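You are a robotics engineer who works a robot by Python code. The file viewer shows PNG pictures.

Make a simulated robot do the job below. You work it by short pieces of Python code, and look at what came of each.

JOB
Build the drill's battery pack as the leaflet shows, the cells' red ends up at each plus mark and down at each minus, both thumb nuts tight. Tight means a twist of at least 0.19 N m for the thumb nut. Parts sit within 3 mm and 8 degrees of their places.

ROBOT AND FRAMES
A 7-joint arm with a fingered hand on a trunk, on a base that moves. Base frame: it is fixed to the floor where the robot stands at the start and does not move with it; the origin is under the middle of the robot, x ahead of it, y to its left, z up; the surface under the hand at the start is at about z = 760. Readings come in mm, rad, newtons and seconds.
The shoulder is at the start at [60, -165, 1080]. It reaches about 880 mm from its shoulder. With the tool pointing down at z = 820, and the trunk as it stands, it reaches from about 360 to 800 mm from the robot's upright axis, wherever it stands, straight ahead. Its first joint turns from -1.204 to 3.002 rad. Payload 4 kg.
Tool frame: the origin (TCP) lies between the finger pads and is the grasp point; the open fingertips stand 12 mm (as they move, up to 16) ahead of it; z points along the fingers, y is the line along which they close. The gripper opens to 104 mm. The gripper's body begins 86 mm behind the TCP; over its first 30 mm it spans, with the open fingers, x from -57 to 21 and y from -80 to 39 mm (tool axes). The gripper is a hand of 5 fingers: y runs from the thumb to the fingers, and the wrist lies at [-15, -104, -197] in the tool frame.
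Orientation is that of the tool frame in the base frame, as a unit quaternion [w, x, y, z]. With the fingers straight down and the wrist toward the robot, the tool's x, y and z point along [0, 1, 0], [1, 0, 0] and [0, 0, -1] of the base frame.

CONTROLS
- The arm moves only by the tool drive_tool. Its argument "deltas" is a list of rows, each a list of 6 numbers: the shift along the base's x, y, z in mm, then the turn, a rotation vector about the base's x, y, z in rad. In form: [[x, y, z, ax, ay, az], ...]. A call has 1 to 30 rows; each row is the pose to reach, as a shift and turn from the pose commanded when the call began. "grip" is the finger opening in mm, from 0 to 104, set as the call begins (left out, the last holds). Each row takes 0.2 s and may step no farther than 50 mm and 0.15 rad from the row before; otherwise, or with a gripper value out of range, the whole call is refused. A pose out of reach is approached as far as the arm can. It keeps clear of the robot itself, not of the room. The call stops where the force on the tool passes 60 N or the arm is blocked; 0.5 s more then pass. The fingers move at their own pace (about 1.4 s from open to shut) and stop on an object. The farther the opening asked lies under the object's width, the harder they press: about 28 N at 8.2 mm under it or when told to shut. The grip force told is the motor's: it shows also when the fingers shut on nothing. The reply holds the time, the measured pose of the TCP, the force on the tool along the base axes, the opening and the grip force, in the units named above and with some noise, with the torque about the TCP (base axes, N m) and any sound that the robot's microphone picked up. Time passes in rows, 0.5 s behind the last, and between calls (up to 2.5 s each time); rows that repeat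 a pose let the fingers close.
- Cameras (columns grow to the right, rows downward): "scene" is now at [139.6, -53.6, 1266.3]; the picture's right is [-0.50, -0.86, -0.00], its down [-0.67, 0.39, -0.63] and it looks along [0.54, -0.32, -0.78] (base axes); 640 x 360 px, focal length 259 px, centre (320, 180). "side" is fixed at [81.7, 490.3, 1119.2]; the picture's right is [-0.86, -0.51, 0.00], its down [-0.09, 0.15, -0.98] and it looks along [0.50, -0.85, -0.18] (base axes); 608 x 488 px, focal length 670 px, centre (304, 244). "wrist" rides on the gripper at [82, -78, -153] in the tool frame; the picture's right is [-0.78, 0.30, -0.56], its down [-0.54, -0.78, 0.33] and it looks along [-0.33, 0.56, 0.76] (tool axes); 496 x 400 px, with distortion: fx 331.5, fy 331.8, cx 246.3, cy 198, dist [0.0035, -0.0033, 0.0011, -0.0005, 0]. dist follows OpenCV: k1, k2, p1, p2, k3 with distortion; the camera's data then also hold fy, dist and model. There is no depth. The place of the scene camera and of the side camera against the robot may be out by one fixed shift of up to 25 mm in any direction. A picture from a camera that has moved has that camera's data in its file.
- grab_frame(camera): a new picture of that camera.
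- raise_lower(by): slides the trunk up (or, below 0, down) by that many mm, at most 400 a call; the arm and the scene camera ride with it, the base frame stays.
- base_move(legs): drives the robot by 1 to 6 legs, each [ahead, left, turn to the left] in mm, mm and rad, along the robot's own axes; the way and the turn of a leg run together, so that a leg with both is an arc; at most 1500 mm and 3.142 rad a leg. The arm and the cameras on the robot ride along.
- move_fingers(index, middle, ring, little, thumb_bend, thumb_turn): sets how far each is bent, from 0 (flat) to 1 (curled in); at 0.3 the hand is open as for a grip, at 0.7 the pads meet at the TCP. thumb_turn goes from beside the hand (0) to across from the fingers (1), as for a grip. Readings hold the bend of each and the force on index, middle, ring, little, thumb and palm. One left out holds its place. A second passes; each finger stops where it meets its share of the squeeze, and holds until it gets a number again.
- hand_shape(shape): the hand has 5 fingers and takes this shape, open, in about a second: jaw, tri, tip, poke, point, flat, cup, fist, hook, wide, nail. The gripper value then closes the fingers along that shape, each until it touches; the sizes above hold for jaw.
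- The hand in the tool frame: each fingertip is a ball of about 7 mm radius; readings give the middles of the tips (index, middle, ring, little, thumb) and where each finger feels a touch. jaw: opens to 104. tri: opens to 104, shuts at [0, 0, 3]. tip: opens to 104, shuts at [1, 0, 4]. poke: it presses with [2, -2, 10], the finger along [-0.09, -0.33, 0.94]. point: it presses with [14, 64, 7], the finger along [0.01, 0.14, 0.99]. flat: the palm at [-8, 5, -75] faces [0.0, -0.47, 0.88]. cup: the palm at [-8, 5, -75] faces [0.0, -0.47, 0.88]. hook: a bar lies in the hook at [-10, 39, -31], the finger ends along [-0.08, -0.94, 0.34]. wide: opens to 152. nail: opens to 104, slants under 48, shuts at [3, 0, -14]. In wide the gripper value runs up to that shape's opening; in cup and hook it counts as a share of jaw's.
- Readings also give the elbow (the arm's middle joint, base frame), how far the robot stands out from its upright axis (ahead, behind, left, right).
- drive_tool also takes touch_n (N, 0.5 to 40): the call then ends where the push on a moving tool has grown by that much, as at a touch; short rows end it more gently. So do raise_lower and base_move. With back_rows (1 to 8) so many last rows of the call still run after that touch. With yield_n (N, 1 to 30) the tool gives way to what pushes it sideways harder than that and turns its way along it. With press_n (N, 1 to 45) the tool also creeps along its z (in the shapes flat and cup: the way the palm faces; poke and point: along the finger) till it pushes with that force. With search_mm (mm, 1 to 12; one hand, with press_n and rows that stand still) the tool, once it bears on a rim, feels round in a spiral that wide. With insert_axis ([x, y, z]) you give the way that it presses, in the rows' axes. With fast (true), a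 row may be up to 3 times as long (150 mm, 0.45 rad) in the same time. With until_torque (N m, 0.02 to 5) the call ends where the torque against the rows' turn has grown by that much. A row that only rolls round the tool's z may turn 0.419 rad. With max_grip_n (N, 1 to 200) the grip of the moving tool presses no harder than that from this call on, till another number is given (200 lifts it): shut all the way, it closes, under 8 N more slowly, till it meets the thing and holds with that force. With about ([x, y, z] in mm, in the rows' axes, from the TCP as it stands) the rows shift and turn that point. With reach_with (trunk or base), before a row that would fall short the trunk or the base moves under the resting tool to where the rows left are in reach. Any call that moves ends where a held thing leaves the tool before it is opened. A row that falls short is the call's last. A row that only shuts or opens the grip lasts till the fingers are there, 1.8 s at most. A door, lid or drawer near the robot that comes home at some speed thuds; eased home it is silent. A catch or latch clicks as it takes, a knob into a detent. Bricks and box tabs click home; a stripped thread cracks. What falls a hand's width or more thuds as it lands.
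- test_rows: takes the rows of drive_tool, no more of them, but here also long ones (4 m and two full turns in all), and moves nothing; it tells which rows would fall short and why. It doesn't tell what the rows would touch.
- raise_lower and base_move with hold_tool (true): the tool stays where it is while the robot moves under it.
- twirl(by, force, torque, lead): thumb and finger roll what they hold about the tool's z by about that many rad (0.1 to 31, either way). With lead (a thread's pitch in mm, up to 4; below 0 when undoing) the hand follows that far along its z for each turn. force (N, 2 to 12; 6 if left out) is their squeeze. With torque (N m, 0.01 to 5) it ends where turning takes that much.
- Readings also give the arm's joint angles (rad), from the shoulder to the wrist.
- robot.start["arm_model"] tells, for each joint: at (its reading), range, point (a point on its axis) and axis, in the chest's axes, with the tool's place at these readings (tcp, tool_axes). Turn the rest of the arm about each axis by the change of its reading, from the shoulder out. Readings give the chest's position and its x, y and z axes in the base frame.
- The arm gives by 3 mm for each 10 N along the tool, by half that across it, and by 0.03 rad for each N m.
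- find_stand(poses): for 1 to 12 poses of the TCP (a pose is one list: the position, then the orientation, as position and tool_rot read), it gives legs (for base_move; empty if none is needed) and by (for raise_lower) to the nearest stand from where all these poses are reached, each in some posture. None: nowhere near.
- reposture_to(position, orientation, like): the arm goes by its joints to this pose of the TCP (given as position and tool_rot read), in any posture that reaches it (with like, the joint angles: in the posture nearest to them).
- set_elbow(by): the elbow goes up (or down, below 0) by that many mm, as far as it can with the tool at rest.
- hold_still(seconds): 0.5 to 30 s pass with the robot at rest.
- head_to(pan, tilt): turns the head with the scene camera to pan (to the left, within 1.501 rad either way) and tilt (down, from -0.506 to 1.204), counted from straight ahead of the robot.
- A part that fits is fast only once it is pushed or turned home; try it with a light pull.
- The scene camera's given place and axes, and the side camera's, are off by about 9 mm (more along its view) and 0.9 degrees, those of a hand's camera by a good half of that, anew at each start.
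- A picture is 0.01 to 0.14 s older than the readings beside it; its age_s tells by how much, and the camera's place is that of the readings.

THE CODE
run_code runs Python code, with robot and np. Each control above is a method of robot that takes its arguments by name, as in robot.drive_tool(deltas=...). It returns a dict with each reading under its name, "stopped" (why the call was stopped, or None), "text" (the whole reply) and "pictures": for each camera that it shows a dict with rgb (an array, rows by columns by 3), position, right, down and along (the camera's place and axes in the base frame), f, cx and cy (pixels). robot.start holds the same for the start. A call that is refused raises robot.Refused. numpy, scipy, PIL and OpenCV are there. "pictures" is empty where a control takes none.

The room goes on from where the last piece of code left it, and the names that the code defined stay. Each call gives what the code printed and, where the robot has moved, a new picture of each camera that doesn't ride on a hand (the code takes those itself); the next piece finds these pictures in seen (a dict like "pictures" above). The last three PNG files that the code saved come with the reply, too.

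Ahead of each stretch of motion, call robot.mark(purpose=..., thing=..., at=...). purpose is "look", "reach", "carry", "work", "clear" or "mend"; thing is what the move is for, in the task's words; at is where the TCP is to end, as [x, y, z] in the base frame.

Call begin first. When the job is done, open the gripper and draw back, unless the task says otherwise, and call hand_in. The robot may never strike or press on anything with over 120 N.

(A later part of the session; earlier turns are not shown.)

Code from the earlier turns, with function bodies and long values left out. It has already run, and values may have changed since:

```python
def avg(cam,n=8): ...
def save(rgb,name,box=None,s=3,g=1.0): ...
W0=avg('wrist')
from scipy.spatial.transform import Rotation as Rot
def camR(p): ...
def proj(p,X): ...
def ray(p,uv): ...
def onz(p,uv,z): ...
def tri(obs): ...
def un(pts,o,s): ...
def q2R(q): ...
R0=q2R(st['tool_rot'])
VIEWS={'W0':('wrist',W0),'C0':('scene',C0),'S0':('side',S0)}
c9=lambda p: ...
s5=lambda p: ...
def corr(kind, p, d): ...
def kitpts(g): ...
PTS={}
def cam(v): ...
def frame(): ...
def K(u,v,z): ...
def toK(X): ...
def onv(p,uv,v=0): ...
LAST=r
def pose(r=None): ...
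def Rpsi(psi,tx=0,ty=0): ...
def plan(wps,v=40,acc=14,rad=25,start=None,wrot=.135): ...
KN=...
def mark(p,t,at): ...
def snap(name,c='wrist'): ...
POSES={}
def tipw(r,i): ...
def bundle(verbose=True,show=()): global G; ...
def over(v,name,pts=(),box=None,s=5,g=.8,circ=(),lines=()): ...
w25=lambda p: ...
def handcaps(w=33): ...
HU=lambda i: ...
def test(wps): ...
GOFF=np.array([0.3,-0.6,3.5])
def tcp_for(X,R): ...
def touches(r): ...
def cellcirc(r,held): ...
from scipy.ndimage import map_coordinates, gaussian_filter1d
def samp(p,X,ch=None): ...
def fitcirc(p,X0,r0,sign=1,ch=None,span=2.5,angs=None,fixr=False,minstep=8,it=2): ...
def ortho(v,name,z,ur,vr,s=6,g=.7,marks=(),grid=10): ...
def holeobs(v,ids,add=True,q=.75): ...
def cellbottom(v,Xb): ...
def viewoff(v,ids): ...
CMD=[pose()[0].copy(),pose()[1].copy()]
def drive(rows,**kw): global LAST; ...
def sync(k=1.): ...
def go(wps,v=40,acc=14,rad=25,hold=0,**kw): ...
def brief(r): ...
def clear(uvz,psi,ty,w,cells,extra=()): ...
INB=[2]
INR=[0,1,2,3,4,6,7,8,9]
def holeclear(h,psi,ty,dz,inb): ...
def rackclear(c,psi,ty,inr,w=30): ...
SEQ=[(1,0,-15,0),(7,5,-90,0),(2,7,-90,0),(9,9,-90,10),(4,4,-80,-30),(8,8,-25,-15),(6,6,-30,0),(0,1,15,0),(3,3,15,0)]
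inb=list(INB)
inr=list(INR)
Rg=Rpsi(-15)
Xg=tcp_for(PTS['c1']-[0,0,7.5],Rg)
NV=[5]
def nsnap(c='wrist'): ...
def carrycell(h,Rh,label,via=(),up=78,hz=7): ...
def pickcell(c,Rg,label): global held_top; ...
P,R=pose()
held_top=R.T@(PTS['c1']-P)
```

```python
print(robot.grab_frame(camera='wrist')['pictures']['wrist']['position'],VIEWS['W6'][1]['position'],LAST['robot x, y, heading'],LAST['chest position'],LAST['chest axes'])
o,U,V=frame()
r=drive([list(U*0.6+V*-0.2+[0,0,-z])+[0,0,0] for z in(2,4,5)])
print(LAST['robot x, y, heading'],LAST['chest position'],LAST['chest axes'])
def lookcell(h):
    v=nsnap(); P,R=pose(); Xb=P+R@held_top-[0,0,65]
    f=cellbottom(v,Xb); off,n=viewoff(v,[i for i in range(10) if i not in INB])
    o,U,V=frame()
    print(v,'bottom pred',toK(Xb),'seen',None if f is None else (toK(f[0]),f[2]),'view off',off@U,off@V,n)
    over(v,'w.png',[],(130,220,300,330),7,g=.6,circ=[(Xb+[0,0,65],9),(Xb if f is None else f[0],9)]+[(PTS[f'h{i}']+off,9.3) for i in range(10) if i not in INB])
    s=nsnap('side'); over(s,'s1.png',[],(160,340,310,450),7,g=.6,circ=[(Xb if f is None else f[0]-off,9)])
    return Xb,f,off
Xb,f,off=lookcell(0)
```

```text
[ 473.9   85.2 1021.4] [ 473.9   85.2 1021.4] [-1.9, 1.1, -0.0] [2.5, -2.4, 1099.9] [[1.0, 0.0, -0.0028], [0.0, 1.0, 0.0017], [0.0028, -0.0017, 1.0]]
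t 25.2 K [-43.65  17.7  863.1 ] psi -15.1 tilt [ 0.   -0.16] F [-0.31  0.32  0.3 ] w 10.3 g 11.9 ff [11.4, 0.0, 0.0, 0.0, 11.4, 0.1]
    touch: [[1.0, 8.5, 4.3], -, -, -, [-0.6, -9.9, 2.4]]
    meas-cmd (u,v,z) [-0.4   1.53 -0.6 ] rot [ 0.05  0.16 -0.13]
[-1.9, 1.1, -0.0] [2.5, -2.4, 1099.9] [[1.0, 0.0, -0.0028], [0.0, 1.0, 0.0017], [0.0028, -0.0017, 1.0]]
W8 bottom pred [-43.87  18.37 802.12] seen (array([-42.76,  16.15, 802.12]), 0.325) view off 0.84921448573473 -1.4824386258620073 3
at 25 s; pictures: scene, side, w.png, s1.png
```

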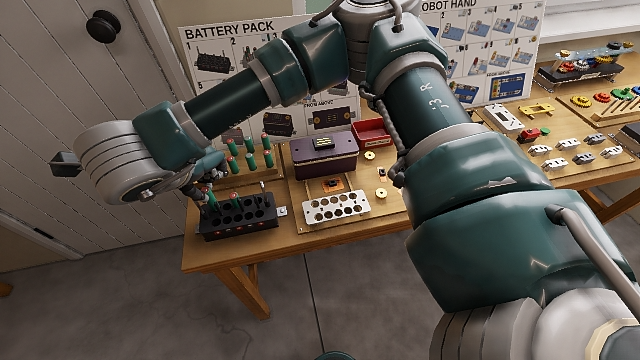

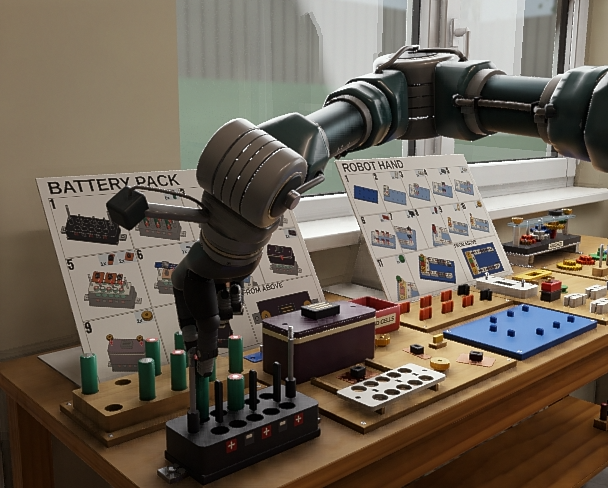

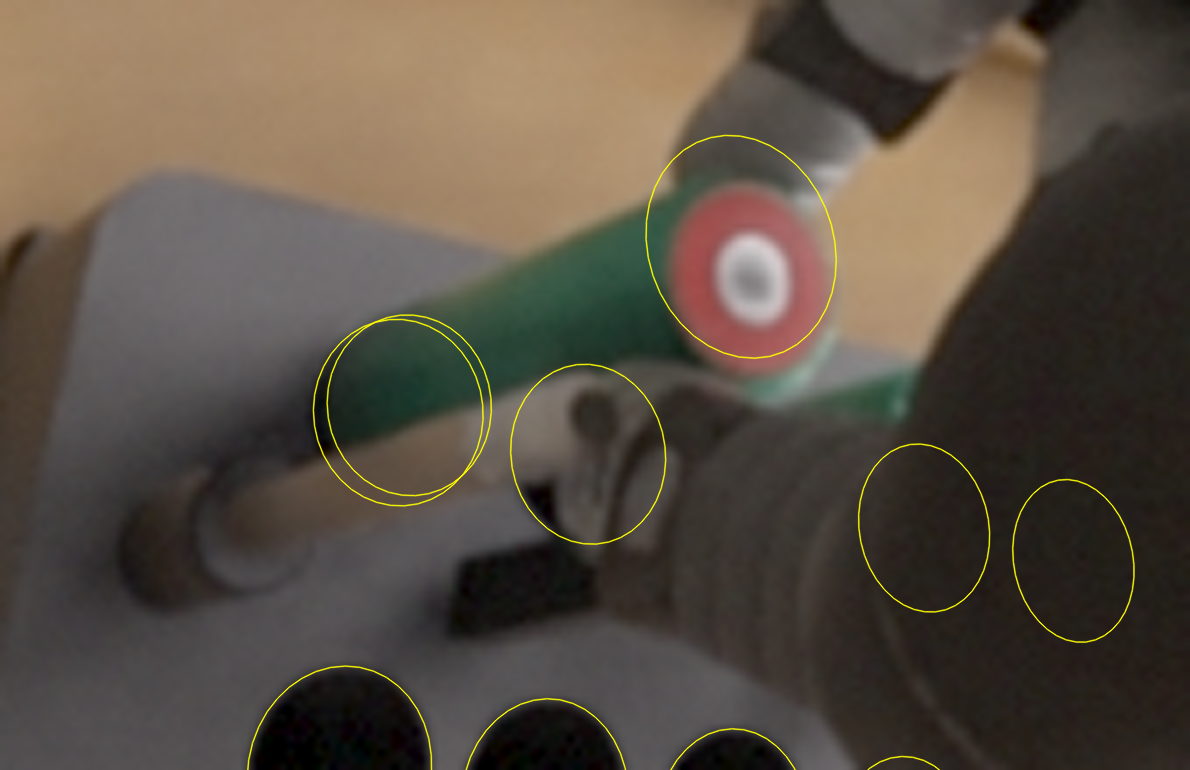

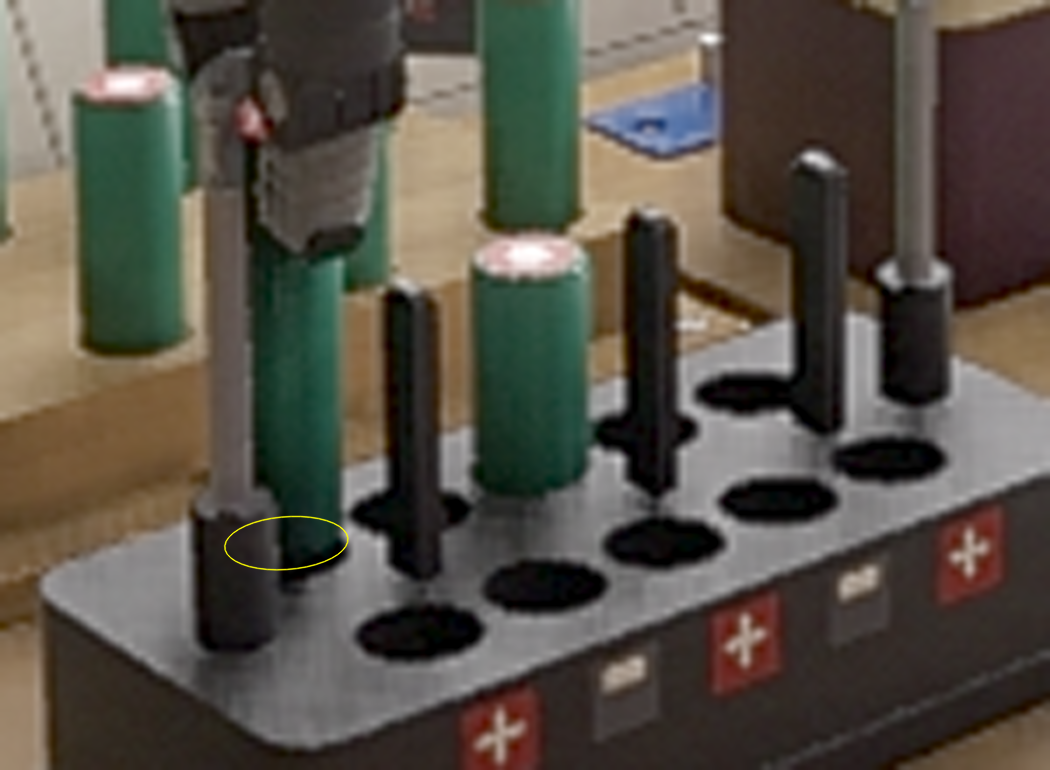

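```python
for v,(c,p) in VIEWS.items():
    if c=='wrist' and v in POSES:
        P,R=pose(POSES[v]); print(v,POSES[v]['time'],R.T@(p['position']-P),np.degrees(Rot.from_matrix((R0.T@camR(W0)).T@R.T@camR(p)).as_rotvec()),p['age_s'],POSES[v]['joint angles'],POSES[v]['chest position'])
p=robot.grab_frame(camera='wrist')['pictures']['wrist'];print(p['position'],VIEWS['W8'][1]['position'],np.abs(p['rgb'].astype(float)-VIEWS['W8'][1]['rgb']).mean())
VIEWS['Wt']=('wrist',p);off,n=viewoff('Wt',[5,6,7,8]);print(off@U,off@V,n)
```

```text
W1 4.0 [  81.01  -76.08 -152.97] [-0.06 -0.17 -0.12] 0.047 [1.422, 0.438, -1.412, 1.681, -2.34, 1.578, -1.738] [3.6, -1.4, 1084.8]
W2 8.1 [  82.21  -76.24 -154.37] [-0.03 -0.07 -0.02] 0.022 [1.361, 0.456, -1.456, 1.667, -2.4, 1.506, -1.717] [3.8, -1.4, 1084.8]
W3 10.7 [  82.74  -76.62 -154.1 ] [ 0.01 -0.13 -0.04] 0.038 [1.468, 0.518, -1.58, 2.046, -2.162, 2.007, -0.89] [2.8, -1.9, 1104.8]
W4 14.4 [  81.76  -77.28 -154.1 ] [-0.05 -0.33 -0.09] 0.053 [1.51, 0.506, -1.726, 2.014, -2.162, 1.888, -0.831] [1.6, -2.2, 1101.6]
W5 18.4 [  82.11  -76.45 -151.49] [-0.14 -0.17 -0.1 ] 0.051 [1.665, 0.417, -1.845, 1.473, -2.117, 1.408, -1.408] [3.0, -2.7, 1099.9]
W6 24.2 [  82.35  -75.49 -151.6 ] [-0.1  -0.31 -0.16] 0.029 [1.714, 0.436, -1.824, 2.025, -2.077, 1.705, -0.977] [2.5, -2.4, 1099.9]
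W8 25.2 [  79.42  -77.67 -154.35] [-0.06 -0.28 -0.09] 0.049 [1.705, 0.435, -1.831, 2.019, -2.089, 1.698, -0.974] [2.5, -2.4, 1099.9]
[ 474.1   84.9 1017.6] [ 474.1   84.9 1017.6] 1.9521337365591398
0.8524903355299385 -1.475804062224691 3
at 25 s; pictures: none, as the robot has not moved
```

```python
def insertcell(h,duv,dz,label):
    o,U,V=frame(); d=U*duv[0]+V*duv[1]
    zb=(CMD[0]+CMD[1]@held_top)[2]-65; zend=770.3+dz
    zs=[];z=zb
    while z>zend+.01:
        z=max(zend,z-(1.5 if z>797.5 else (4.5 if z>zend+4 else 2.5))); zs.append(zb-z)
    r=drive([[d[0],d[1],-z,0,0,0] for z in zs],touch_n=3.5)
    zb=(pose()[0]+pose()[1]@held_top)[2]-65; print('cell bottom at',zb)
    assert zb<zend+3,'not in'
    INB.append(h); sync(.5)
def release_to(c,Rg,label0,label,via=(),up=62):
    mark('clear',label0,CMD[0]+[0,0,up])
    r=drive([[0]*6],grip=24); sync(.5)
    Xg=tcp_for(PTS[f'c{c}']-[0,0,7.5],Rg)
    mark('reach',label,Xg)
    r=go([(CMD[0]+[0,0,up+14],CMD[1],18)]+list(via)+[(Xg+[0,0,62],Rg,30),(Xg+[0,0,24],Rg)],v=36,acc=10)
    v=nsnap();s=nsnap('side')
    over(v,'w.png',[],(100,170,380,400),3,g=.6,circ=[(PTS[f'c{i}'],9) for i in INR])
    over(s,'s1.png',[],(160,310,310,450),6,g=.6,circ=[(PTS[f'h{i}']+[0,0,34.5],9) for i in INB])
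insertcell(0,(-0.4,0.2),1.,'cell 2')
release_to(7,Rpsi(-52),'cell 2','cell 3, red end up')
```

```text
t 26.8 K [-43.58  16.15 861.4 ] psi -15.1 tilt [-0.16 -0.  ] F [0.13 0.57 1.  ] w 9.9 g 12.0 ff [12.4, 0.1, 0.0, 0.0, 12.6, 0.1]
    touch: [[1.4, 9.1, 4.6], -, -, -, [-0.3, -8.6, 2.8]]
    stopped in row 6: the force on the tool changed by as much as was asked; the commanded pose now lies on the row's line, as far along as the tool got
    meas-cmd (u,v,z) [ 0.07 -0.22  0.  ] rot [ 0.16 -0.05 -0.13]
cell bottom at 800.4236803471591
Traceback (most recent call last):
  File "code21", line 21, in <module>
    insertcell(0,(-0.4,0.2),1.,'cell 2')
    ~~~~~~~~~~^^^^^^^^^^^^^^^^^^^^^^^^^^
  File "code21", line 10, in insertcell
    assert zb<zend+3,'not in'
           ^^^^^^^^^
AssertionError: not in
at 27 s; pictures: scene, side
```

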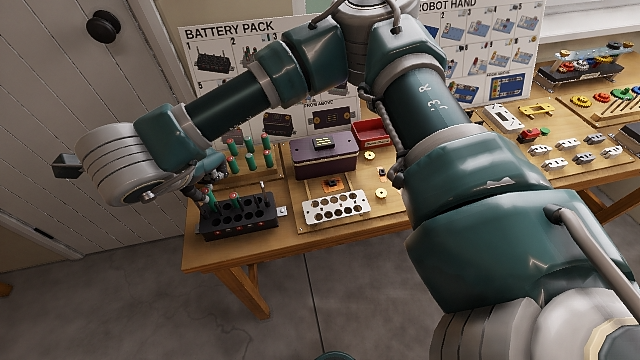

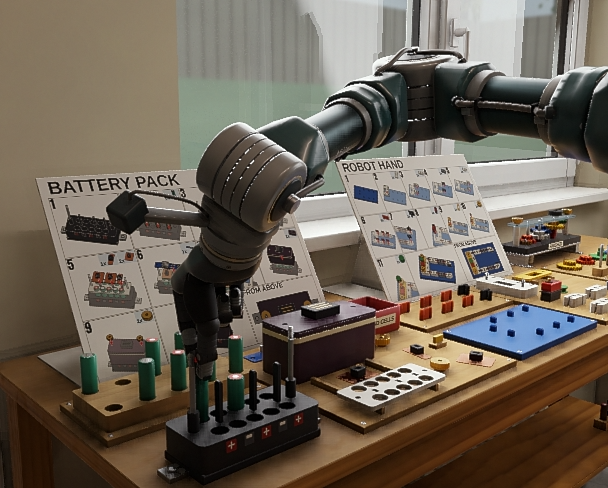

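```python
Xb,f,off=lookcell(0)
v='W%d'%(NV[0]-1)
P,R=pose();print(R.T@(VIEWS[v][1]['position']-P),LAST['moment'])
ortho(v,'w1.png',800.7,(-70,-10),(-30,35),s=14,g=.5,marks=[(-44,17),(-44,-17),(-22,-17)])
c=nsnap('scene'); over(c,'s2.png',[],(185,175,245,235),14,g=.5,circ=[(PTS[f'h{i}'],9.3) for i in (0,1,5,6)])
```

```text
W10 bottom pred [-43.78  16.81 800.42] seen (array([-45.89,  16.81, 800.42]), 0.325) view off -1.0814056707212838 -0.2648248363989 3
[  82.49  -75.67 -152.72] [0.0, 0.01, 0.02]
at 27 s; pictures: s1.png, w1.png, s2.png
```

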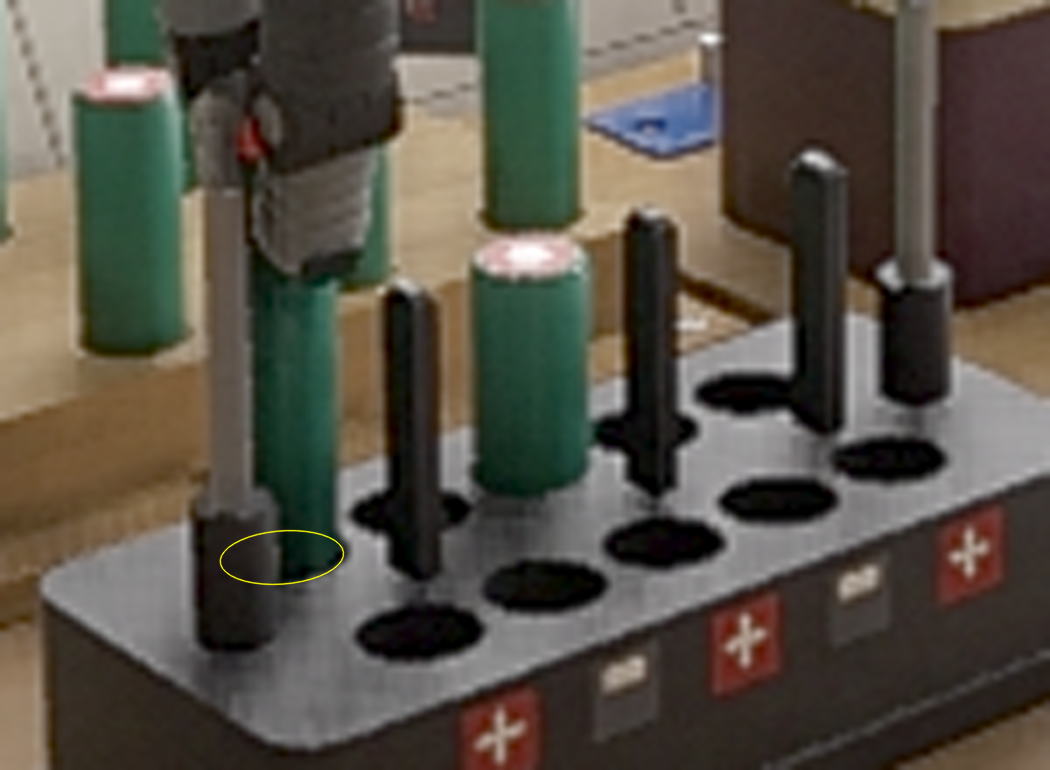

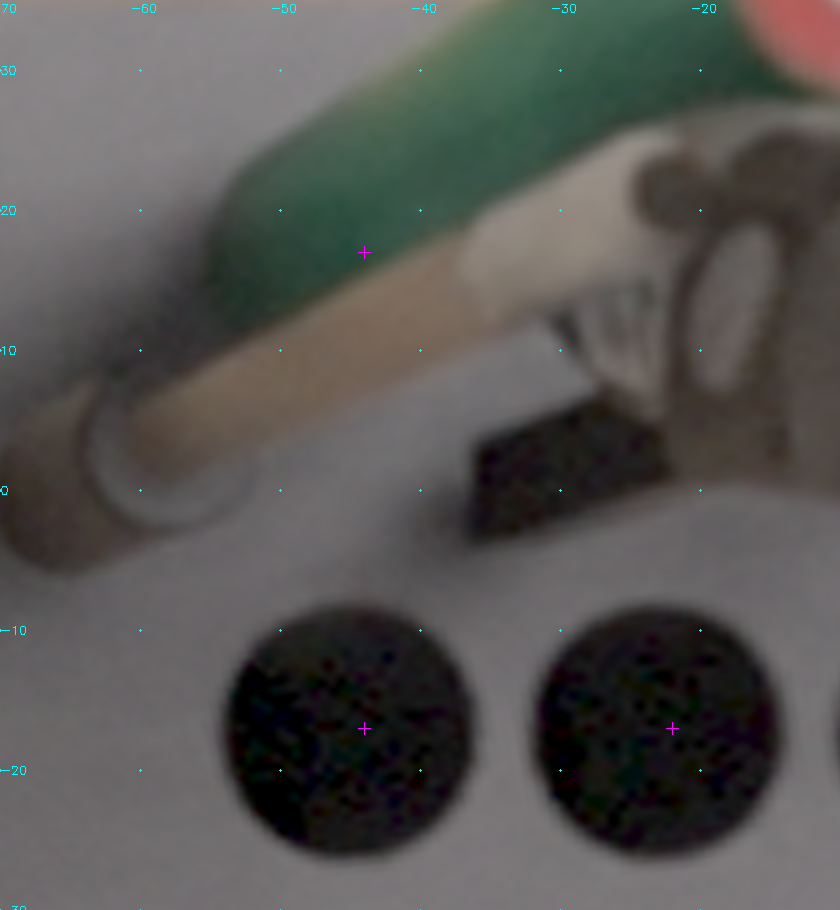

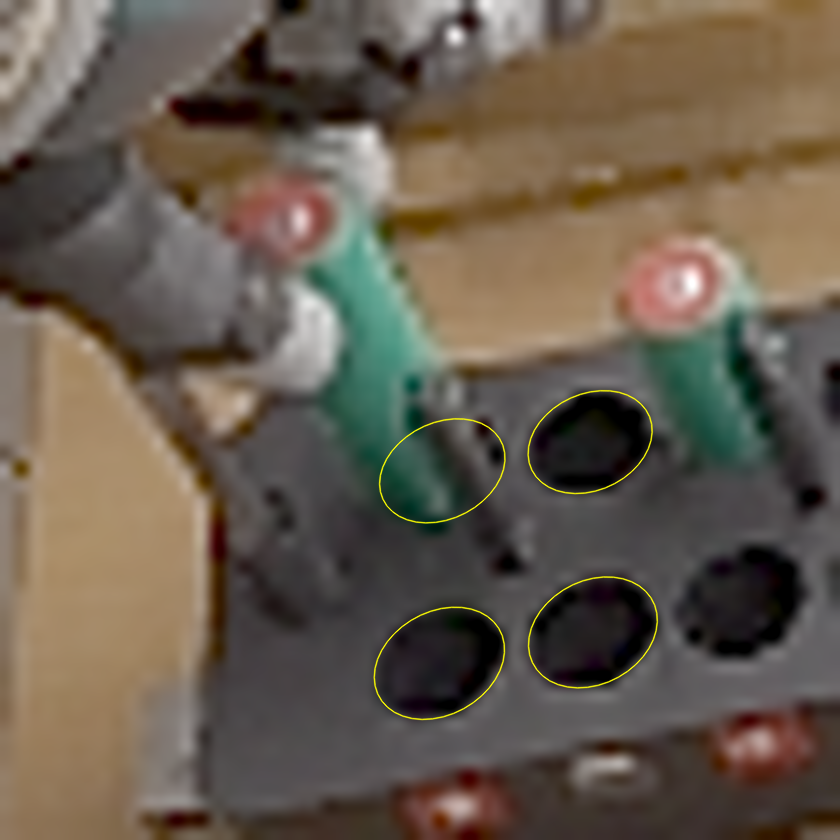

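```python
def insertcell(h,duv,dz,label,pre=()):
    o,U,V=frame(); d=U*duv[0]+V*duv[1]
    zb=(CMD[0]+CMD[1]@held_top)[2]-65; zend=770.3+dz
    zs=list(pre);z=zb-(zs[-1] if zs else 0)
    while z>zend+.01:
        z=max(zend,z-(1.5 if z>796 else (4.5 if z>zend+4 else 2.5))); zs.append(zb-z)
    r=drive([[d[0],d[1],-z,0,0,0] for z in zs],touch_n=3.5)
    zb=(pose()[0]+pose()[1]@held_top)[2]-65; print('cell bottom at',zb)
    if zb>zend+3: 
        print('NOT IN'); return False
    INB.append(h); sync(.5); return True
mark('mend','cell 2, red end up',PTS['h0']+[0,0,31])
if insertcell(0,(1.0,-0.3),1.,'cell 2',pre=(-1.2,-1.0)):
    release_to(7,Rpsi(-52),'cell 2','cell 3, red end up')
else: Xb,f,off=lookcell(0)
```

```text
t 29.4 K [-42.9   16.99 831.5 ] psi -15.0 tilt [-0.24  0.08] F [0.81 1.1  1.6 ] w 9.8 g 12.5 ff [12.6, 0.1, 0.0, 0.0, 12.3, 0.0]
    touch: [[0.5, 9.3, 4.3], -, -, -, [0.8, -9.1, 3.0]]
    meas-cmd (u,v,z) [-0.25  0.93 -0.78] rot [ 0.21 -0.15  0.03]
cell bottom at 770.5248913063745
t 31.0 K [-42.07  17.36 830.  ] psi -15.1 tilt [0. 0.] F [0.67 0.53 0.  ] w 23.1 g 0.2 ff [0.1, 0.0, 0.0, 0.0, 0.1, 0.0]
    mean force: [-0.14, -0.25, 0.7]
    meas-cmd (u,v,z) [ 0.7   0.83 -1.89] rot [-0.11  0.07 -0.14]
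t 33.8 K [ -2.44 125.03 853.9 ] psi -51.7 tilt [0.15 0.21] F [ 0.09 -0.6  -0.1 ] w 23.0 g 0.1 ff [0.0, 0.0, 0.0, 0.0, 0.1, 0.0]
    meas-cmd (u,v,z) [ 0.61  0.03 -1.12] rot [-0.21 -0.15  0.26]
at 34 s; pictures: scene, side, w.png, s1.png
```

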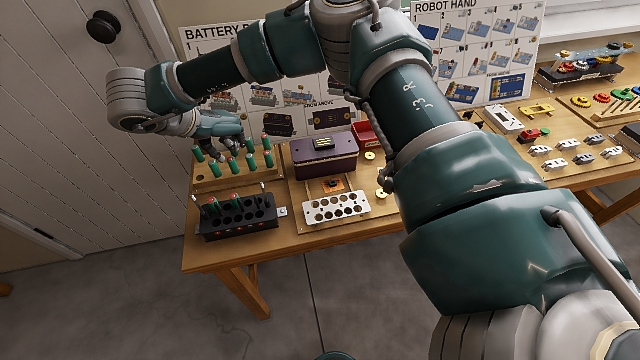

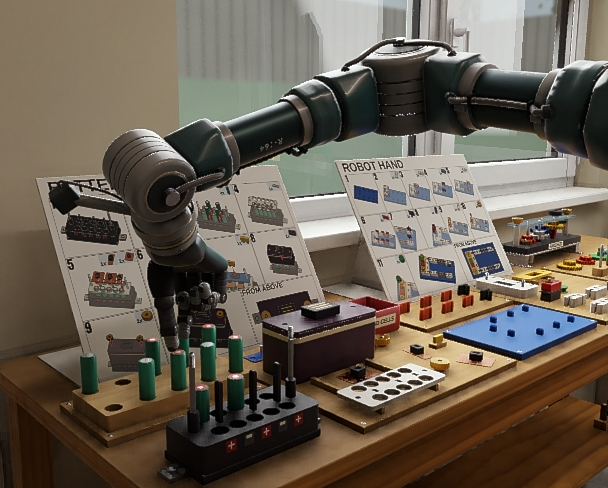

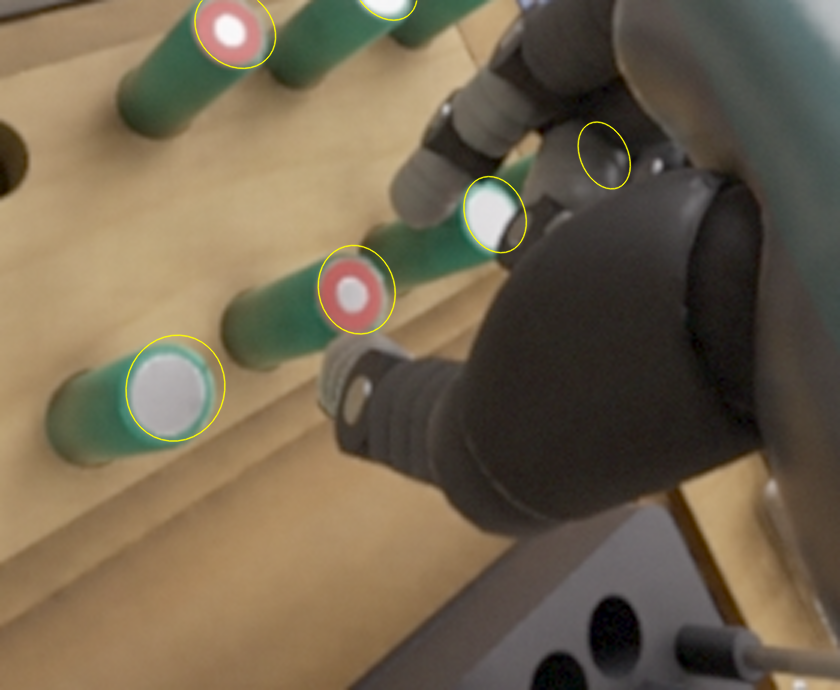

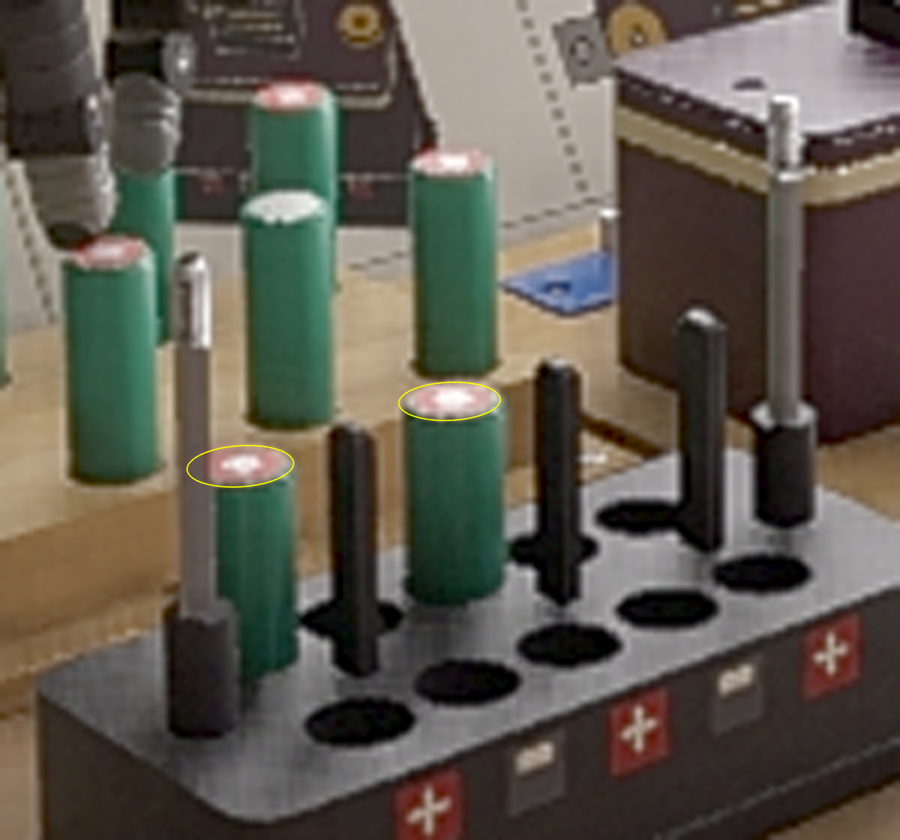

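```python
o,U,V=frame();B=np.array([U,V,[0,0,1]])
def camtcp(p):
    Rc=camR(p); R=Rc@(R0.T@camR(W0)).T; return p['position']-R@np.array([81.9,-76.5,-153.6]),R
print(B@(camtcp(robot.grab_frame(camera='wrist')['pictures']['wrist'])[0]-CMD[0]))
for i in range(4):
    LAST=robot.hold_still(seconds=.5)
    print(LAST['time'],B@(pose()[0]-CMD[0]),B@(camtcp(robot.grab_frame(camera='wrist')['pictures']['wrist'])[0]-CMD[0]),LAST['joint angles'],LAST['chest position'])
```

```text
[-1.38 -0.68 -1.5 ]
34.3 [-0.38 -0.82 -1.02] [-0.72  1.43 -1.65] [1.73, 0.367, -1.934, 1.543, -1.869, 1.735, -0.771] [3.0, -1.0, 1101.2]
34.9 [-0.28 -0.78 -0.92] [-0.64  1.46 -1.66] [1.73, 0.367, -1.934, 1.543, -1.869, 1.735, -0.773] [3.0, -1.0, 1101.2]
35.4 [-0.28 -0.78 -1.02] [-0.64  1.45 -1.66] [1.73, 0.367, -1.934, 1.543, -1.869, 1.735, -0.773] [3.0, -1.0, 1101.2]
35.9 [-0.28 -0.78 -1.02] [-0.63  1.45 -1.65] [1.73, 0.367, -1.934, 1.543, -1.869, 1.735, -0.773] [3.0, -1.0, 1101.2]
at 36 s; pictures: scene, side
```

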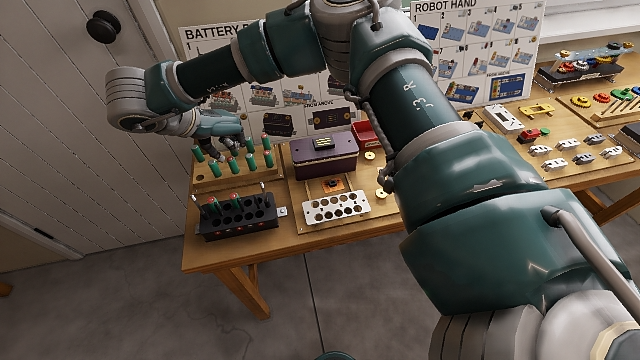

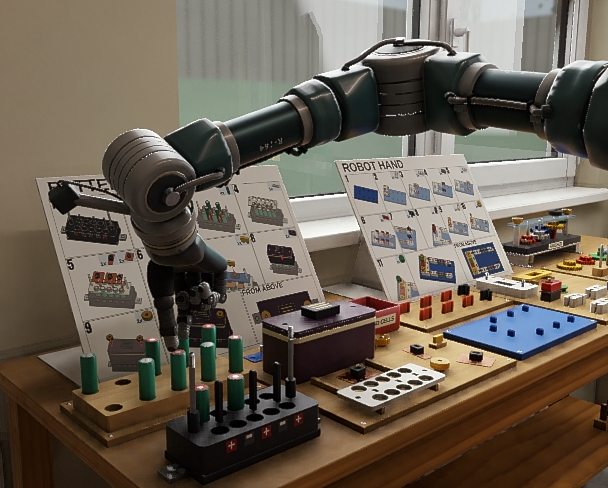

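```python
CMD[0]=CMD[0]+B.T@np.array([-.3,-.1,-1.2])
def sync(k=1.): pass
HE_R=R0.T@camR(W0); HE_P=np.array([81.9,-76.5,-153.6])
CMDS={}
def snap(name,c='wrist'):
    p=robot.grab_frame(camera=c)['pictures'][c]; POSES[name]=LAST; CMDS[name]=(CMD[0].copy(),CMD[1].copy())
    if c=='wrist':
        p=dict(p); p['raw']=p['position']; P,R=CMD; Pm,Rm=pose()
        p['position']=.6*(P+R@HE_P)+.2*p['raw']+.2*(Pm+Rm@HE_P)
    VIEWS[name]=(c,p); return p
def edges(v,Xb,hs,ch=(-1,1.6,-.6)):
    # lateral place of a standing cell's two outlines, along n
    p=cam(v); d=Xb-p['position']; d[2]=0; d/=np.linalg.norm(d); n=np.array([d[1],-d[0],0])
    t=np.arange(-13,13.01,.1); I=samp(p,Xb+t[None,:,None]*n+np.array(hs)[:,None,None]*np.array([0,0,1.]),ch).mean(0)
    g=gaussian_filter1d(I,4,order=1)*10; a=np.where(t<-6,g,-99).argmax(); b=np.where(t>6,-g,-99).argmax()
    return n,t[a],t[b],g[a],-g[b]
s=nsnap('side')
for i in INB: print(i,edges(s,PTS[f'h{i}'],np.arange(4,14.)),edges(s,PTS[f'h{i}'],np.arange(15,28.))[1:])
def pickcell(c,Rg,label):
    global held_top
    Xg=tcp_for(PTS[f'c{c}']-[0,0,7.5],Rg)
    mark('reach',label,Xg)
    r=go([(Xg,Rg)],v=6,acc=4,grip=31,touch_n=8)
    e=pose()[1].T@(pose()[0]-Xg)
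    assert r['stopped'] is None and abs(e[0])<3 and abs(e[1])<3,e
    r=drive([[0]*6],grip=0,max_grip_n=12)
    T=touches(r)
    assert len(T)==2 and 15<np.linalg.norm(T[0]-T[1])<21 and r['finger forces'][0]>5 and r['finger forces'][4]>5
    P,R=CMD; held_top=R.T@(PTS[f'c{c}']-P); INR.remove(c); print('held',held_top)
def lookcell(h,box=(130,200,300,340)):
    v=nsnap(); P,R=CMD; Xb=P+R@held_top-[0,0,65]
    f=cellbottom(v,Xb); off,n=viewoff(v,[i for i in range(10) if i not in INB])
    H=PTS[f'h{h}'];s=nsnap('side')
    rel=None if f is None else (B@(f[0]-off-H))[:2]
    print(v,'pred rel',(B@(Xb-H)),'wrist rel',rel,None if f is None else f[2],'view off',(B@off)[:2],n)
    Hb=np.r_[H[:2],Xb[2]]; e=edges(s,Hb,np.arange(3,12.)); print('side n',(B@e[0])[:2],'edges',np.round(e[1:],1),'wrist says',None if f is None else round((f[0]-off-H)@e[0],2))
    over(v,'w.png',[],box,7,g=.6,circ=[(Xb+[0,0,65],9),(Xb if f is None else f[0],9)]+[(PTS[f'h{i}']+off,9.3) for i in range(10) if i not in INB])
    over(s,'s1.png',[],(160,340,310,450),7,g=.6,circ=[(Xb if f is None else f[0]-off,9)])
    return rel,e
def carrycell(h,Rh,label,via=(),up=78,hz=3.5,bias=(0,0)):
    P,R=CMD; Xh=PTS[f'h{h}']+[0,0,65+hz]-Rh@held_top+U*bias[0]+V*bias[1]
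    mark('carry',label,Xh-[0,0,34])
    rows=list(plan([(P+[0,0,up+14],R,14)]+list(via)+[(Xh+[0,0,62],Rh,14),(Xh+[0,0,6],Rh)],36,11,start=tuple(CMD)))
    rows+=[rows[-1]-[0,0,z,0,0,0] for z in(2.5,4.5,5.7,6)]
    r=drive(rows)
    return lookcell(h)
pickcell(7,Rpsi(-52),'cell 3, red end up')
rel,e=carrycell(5,Rpsi(-90),'cell 3, red end up',via=[(K(-22,30,938),Rpsi(-85),25)])
```

```text
2 (array([-0.8 , -0.59,  0.  ]), np.float64(-7.900000000000018), np.float64(9.699999999999918), np.float64(5.878314670444182), np.float64(11.503101034989317)) (np.float64(-8.300000000000017), np.float64(9.59999999999992), np.float64(9.35667714439611), np.float64(16.19384722662282))
0 (array([-0.77, -0.64,  0.  ]), np.float64(-6.000000000000025), np.float64(9.299999999999919), np.float64(1.9506887713929821), np.float64(8.638229913543858)) (np.float64(-6.000000000000025), np.float64(8.999999999999922), np.float64(4.526945620229487), np.float64(15.588378541155453))
t 37.4 K [ -3.47 126.6  833.  ] psi -51.6 tilt [-0.05  0.1 ] F [ 0.76 -0.07  0.  ] w 28.8 g 0.1 ff [0.1, 0.1, 0.0, 0.0, 0.0, 0.0]
    meas-cmd (u,v,z) [-0.41  1.59  1.98] rot [ 0.02 -0.11  0.37]
t 39.0 K [ -3.72 126.41 832.9 ] psi -51.6 tilt [-0.05  0.1 ] F [ 0.41  0.03 -0.3 ] w 12.5 g 11.6 ff [11.8, 0.0, 0.1, 0.0, 11.4, 0.0]
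    mean force: [0.09, 0.07, 0.32]
    touch: [[1.8, 7.7, 3.9], -, -, -, [0.9, -10.5, 2.6]]
    meas-cmd (u,v,z) [-0.66  1.4   1.88] rot [ 0.02 -0.11  0.37]
held [ 0.3 -0.6 -4. ]
t 42.5 K [-43.83 -18.35 867.6 ] psi -89.5 tilt [ 0.13 -0.1 ] F [ 0.44 -0.39 -0.7 ] w 12.6 g 11.9 ff [11.3, 0.0, 0.0, 0.1, 11.3, 0.1]
    touch: [[2.0, 8.0, 4.2], -, -, -, [3.7, -10.4, 3.3]]
    meas-cmd (u,v,z) [-0.37 -1.03  2.38] rot [-0.1   0.13  0.51]
W16 pred rel [0.  0.  3.5] wrist rel [-0.37  1.76] 0.375 view off [-0.83  2.16] 4
side n [ 0.82 -0.57] edges [-6.   7.2  1.5 14.4] wrist says -1.3
at 43 s; pictures: scene, side, w.png, s1.png
```

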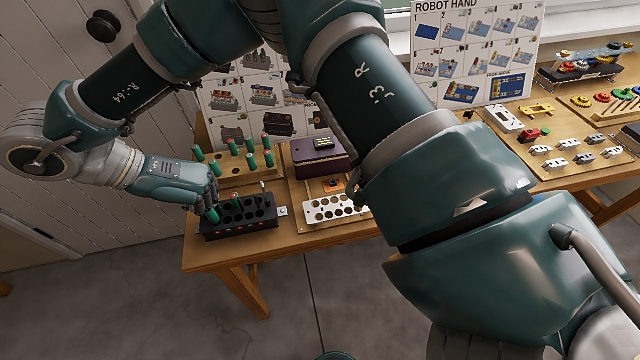

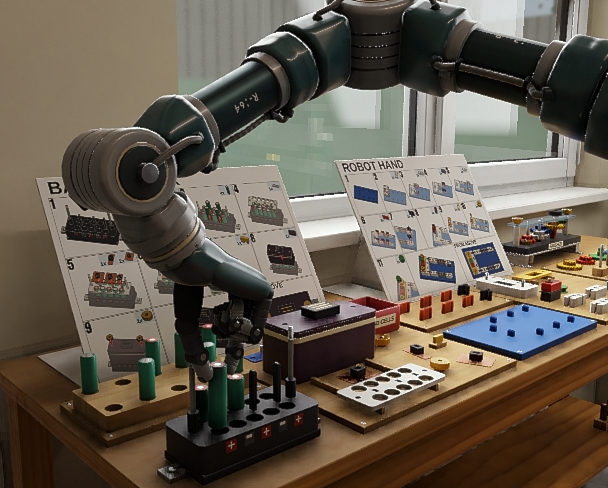

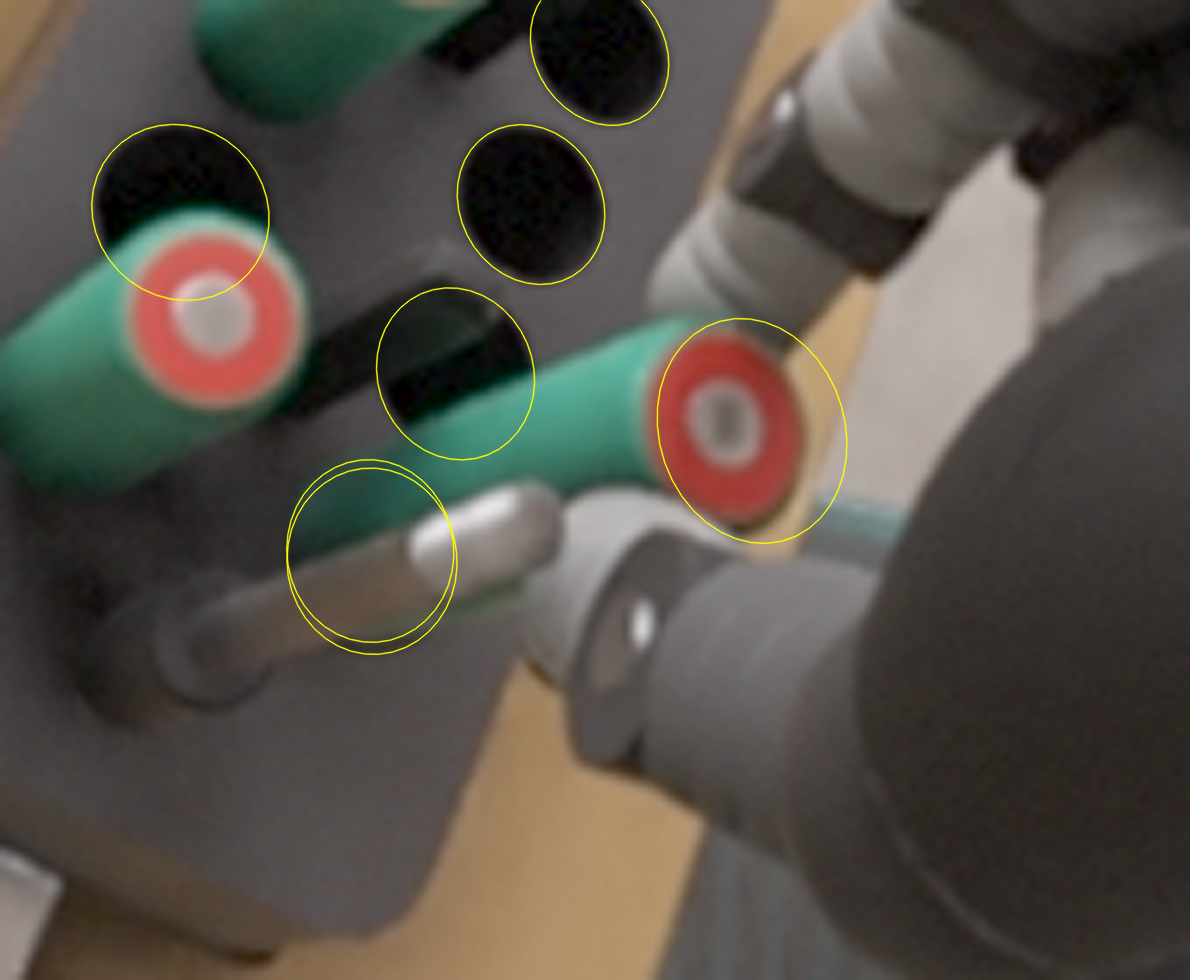

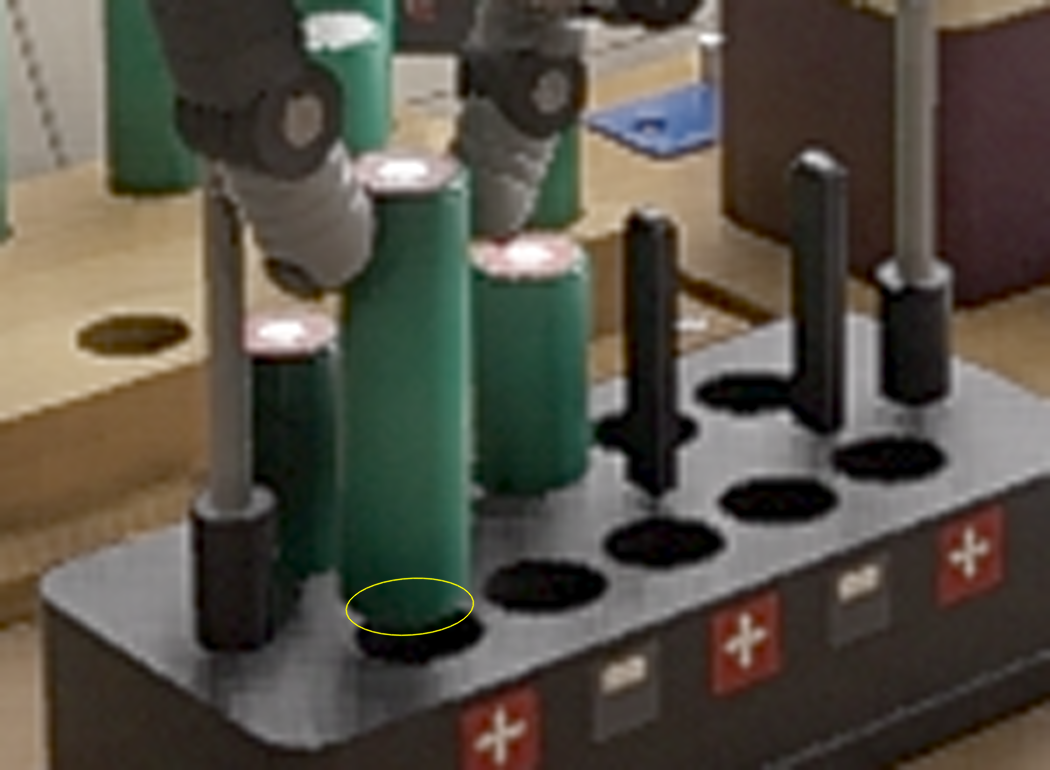

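```python
ok=insertcell(5,(0.75,-2.2),0.5,'cell 3',pre=(0.5,1.2))
if ok:
    release_to(2,Rpsi(-52),'cell 3','cell 4, red end up',via=[(K(-30,50,925),Rpsi(-80),25)],up=70)
else: lookcell(5)
```

```text
t 45.5 K [-43.02 -18.93 832.6 ] psi -89.5 tilt [ 0.13 -0.1 ] F [-0.03  0.1  -0.7 ] w 12.5 g 12.4 ff [11.8, 0.1, 0.1, 0.1, 11.7, 0.0]
    touch: [[2.0, 8.7, 4.0], -, -, -, [1.7, -10.4, 3.0]]
    meas-cmd (u,v,z) [-0.3   0.59  0.8 ] rot [-0.1   0.13  0.51]
cell bottom at 771.5981150107366
t 47.3 K [-43.05 -19.15 832.8 ] psi -89.5 tilt [ 0.13 -0.1 ] F [-0.67 -0.53 -0.5 ] w 24.7 g 0.0 ff [0.0, 0.1, 0.0, 0.0, 0.0, 0.0]
    mean force: [-0.03, -0.11, -0.18]
    meas-cmd (u,v,z) [-0.34  0.37  1.  ] rot [-0.1   0.13  0.51]
t 50.2 K [ -3.73 184.86 858.  ] psi -52.0 tilt [0.25 0.26] F [ 0.66 -0.1   1.1 ] w 24.7 g 0.0 ff [0.0, 0.0, 0.1, 0.0, 0.0, 0.0]
    meas-cmd (u,v,z) [-0.52  0.13  2.98] rot [-0.32 -0.17  0.04]
at 50 s; pictures: scene, side, w.png, s1.png
```

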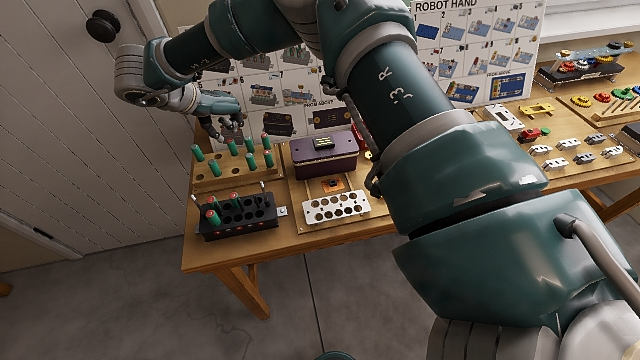

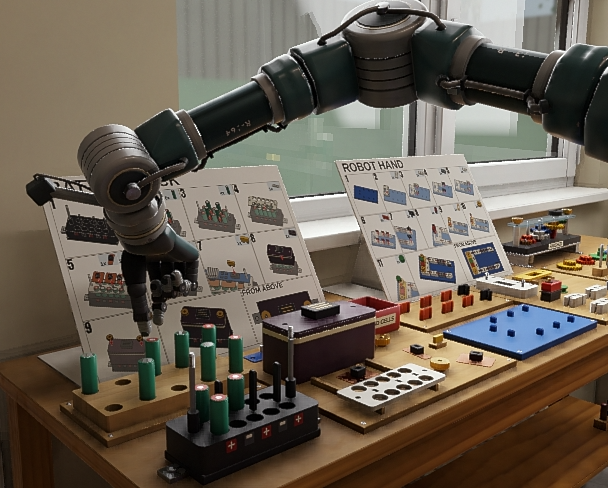

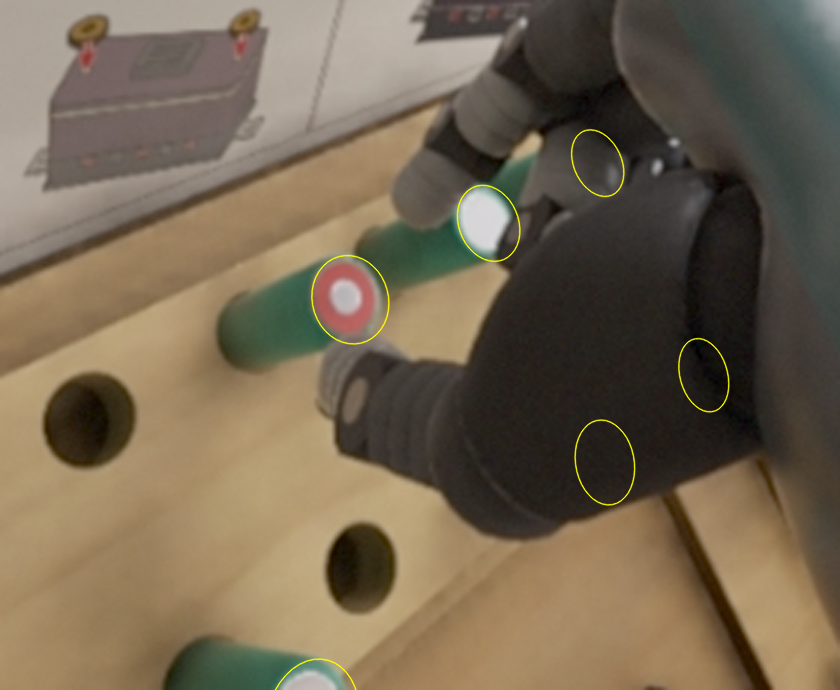

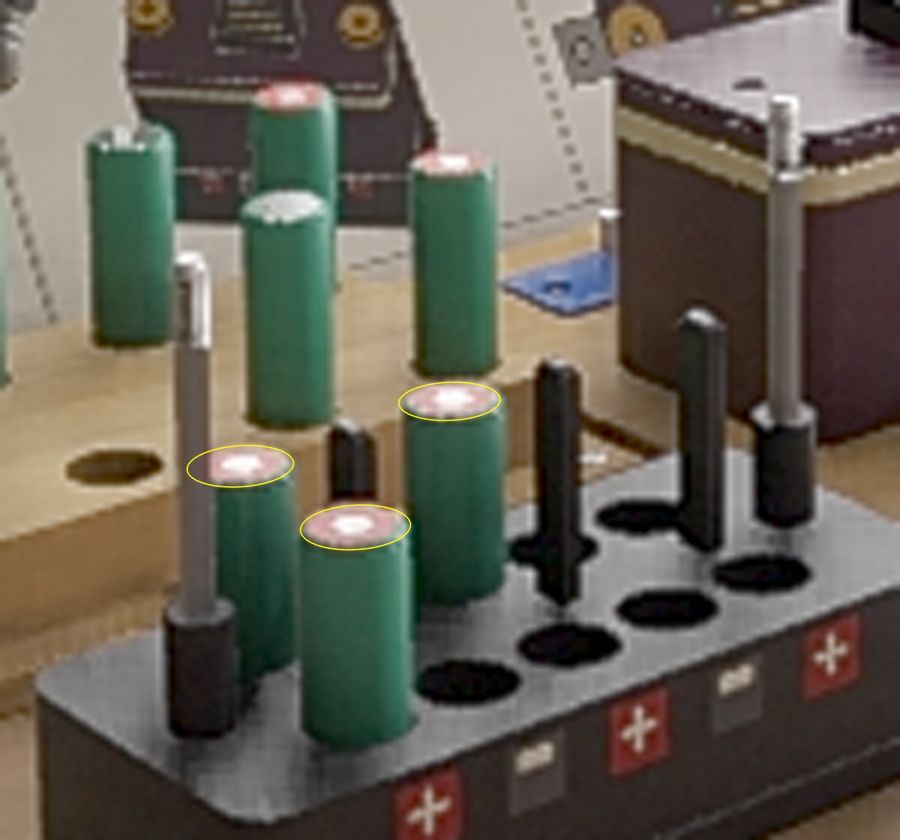

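```python
CMD[0]=CMD[0]+[0,0,1.3]
pickcell(2,Rpsi(-52),'cell 4, red end up')
rel,e=carrycell(7,Rpsi(-90),'cell 4, red end up',bias=(0.4,-1.2))
```

```text
t 51.8 K [ -4.02 184.77 829.5 ] psi -52.0 tilt [0.25 0.26] F [-0.2  -1.01  0.3 ] w 30.1 g 0.1 ff [0.1, 0.0, 0.0, 0.0, 0.1, 0.0]
    meas-cmd (u,v,z) [-0.8   0.04 -1.52] rot [-0.32 -0.17  0.04]
t 53.4 K [ -3.83 184.83 829.5 ] psi -52.0 tilt [0.1  0.31] F [ 0.3   1.04 -0.4 ] w 13.2 g 11.9 ff [10.7, 0.0, 0.1, 0.0, 10.7, 0.0]
    mean force: [0.07, -0.01, 0.17]
    touch: [[-0.1, 9.7, 4.3], -, -, -, [1.0, -9.1, 3.6]]
    meas-cmd (u,v,z) [-0.61  0.1  -1.52] rot [-0.19 -0.27  0.04]
held [ 0.3 -0.6 -4. ]
t 57.3 K [  1.89 -18.61 863.9 ] psi -89.6 tilt [ 0.36 -0.06] F [-1.31 -0.84 -0.2 ] w 13.3 g 12.4 ff [10.6, 0.0, 0.0, 0.0, 10.6, 0.1]
    touch: [[1.3, 8.6, 3.6], -, -, -, [0.6, -9.0, 3.6]]
    meas-cmd (u,v,z) [ 0.89 -0.08 -1.32] rot [-0.32  0.17  0.39]
W20 pred rel [ 0.4 -1.2  3.5] wrist rel [ 1.22 -1.36] 0.4 view off [0.01 1.9 ] 2
side n [ 0.79 -0.61] edges [-6.  10.7  4.3 15.2] wrist says 1.8
at 57 s; pictures: scene, side, w.png, s1.png
```

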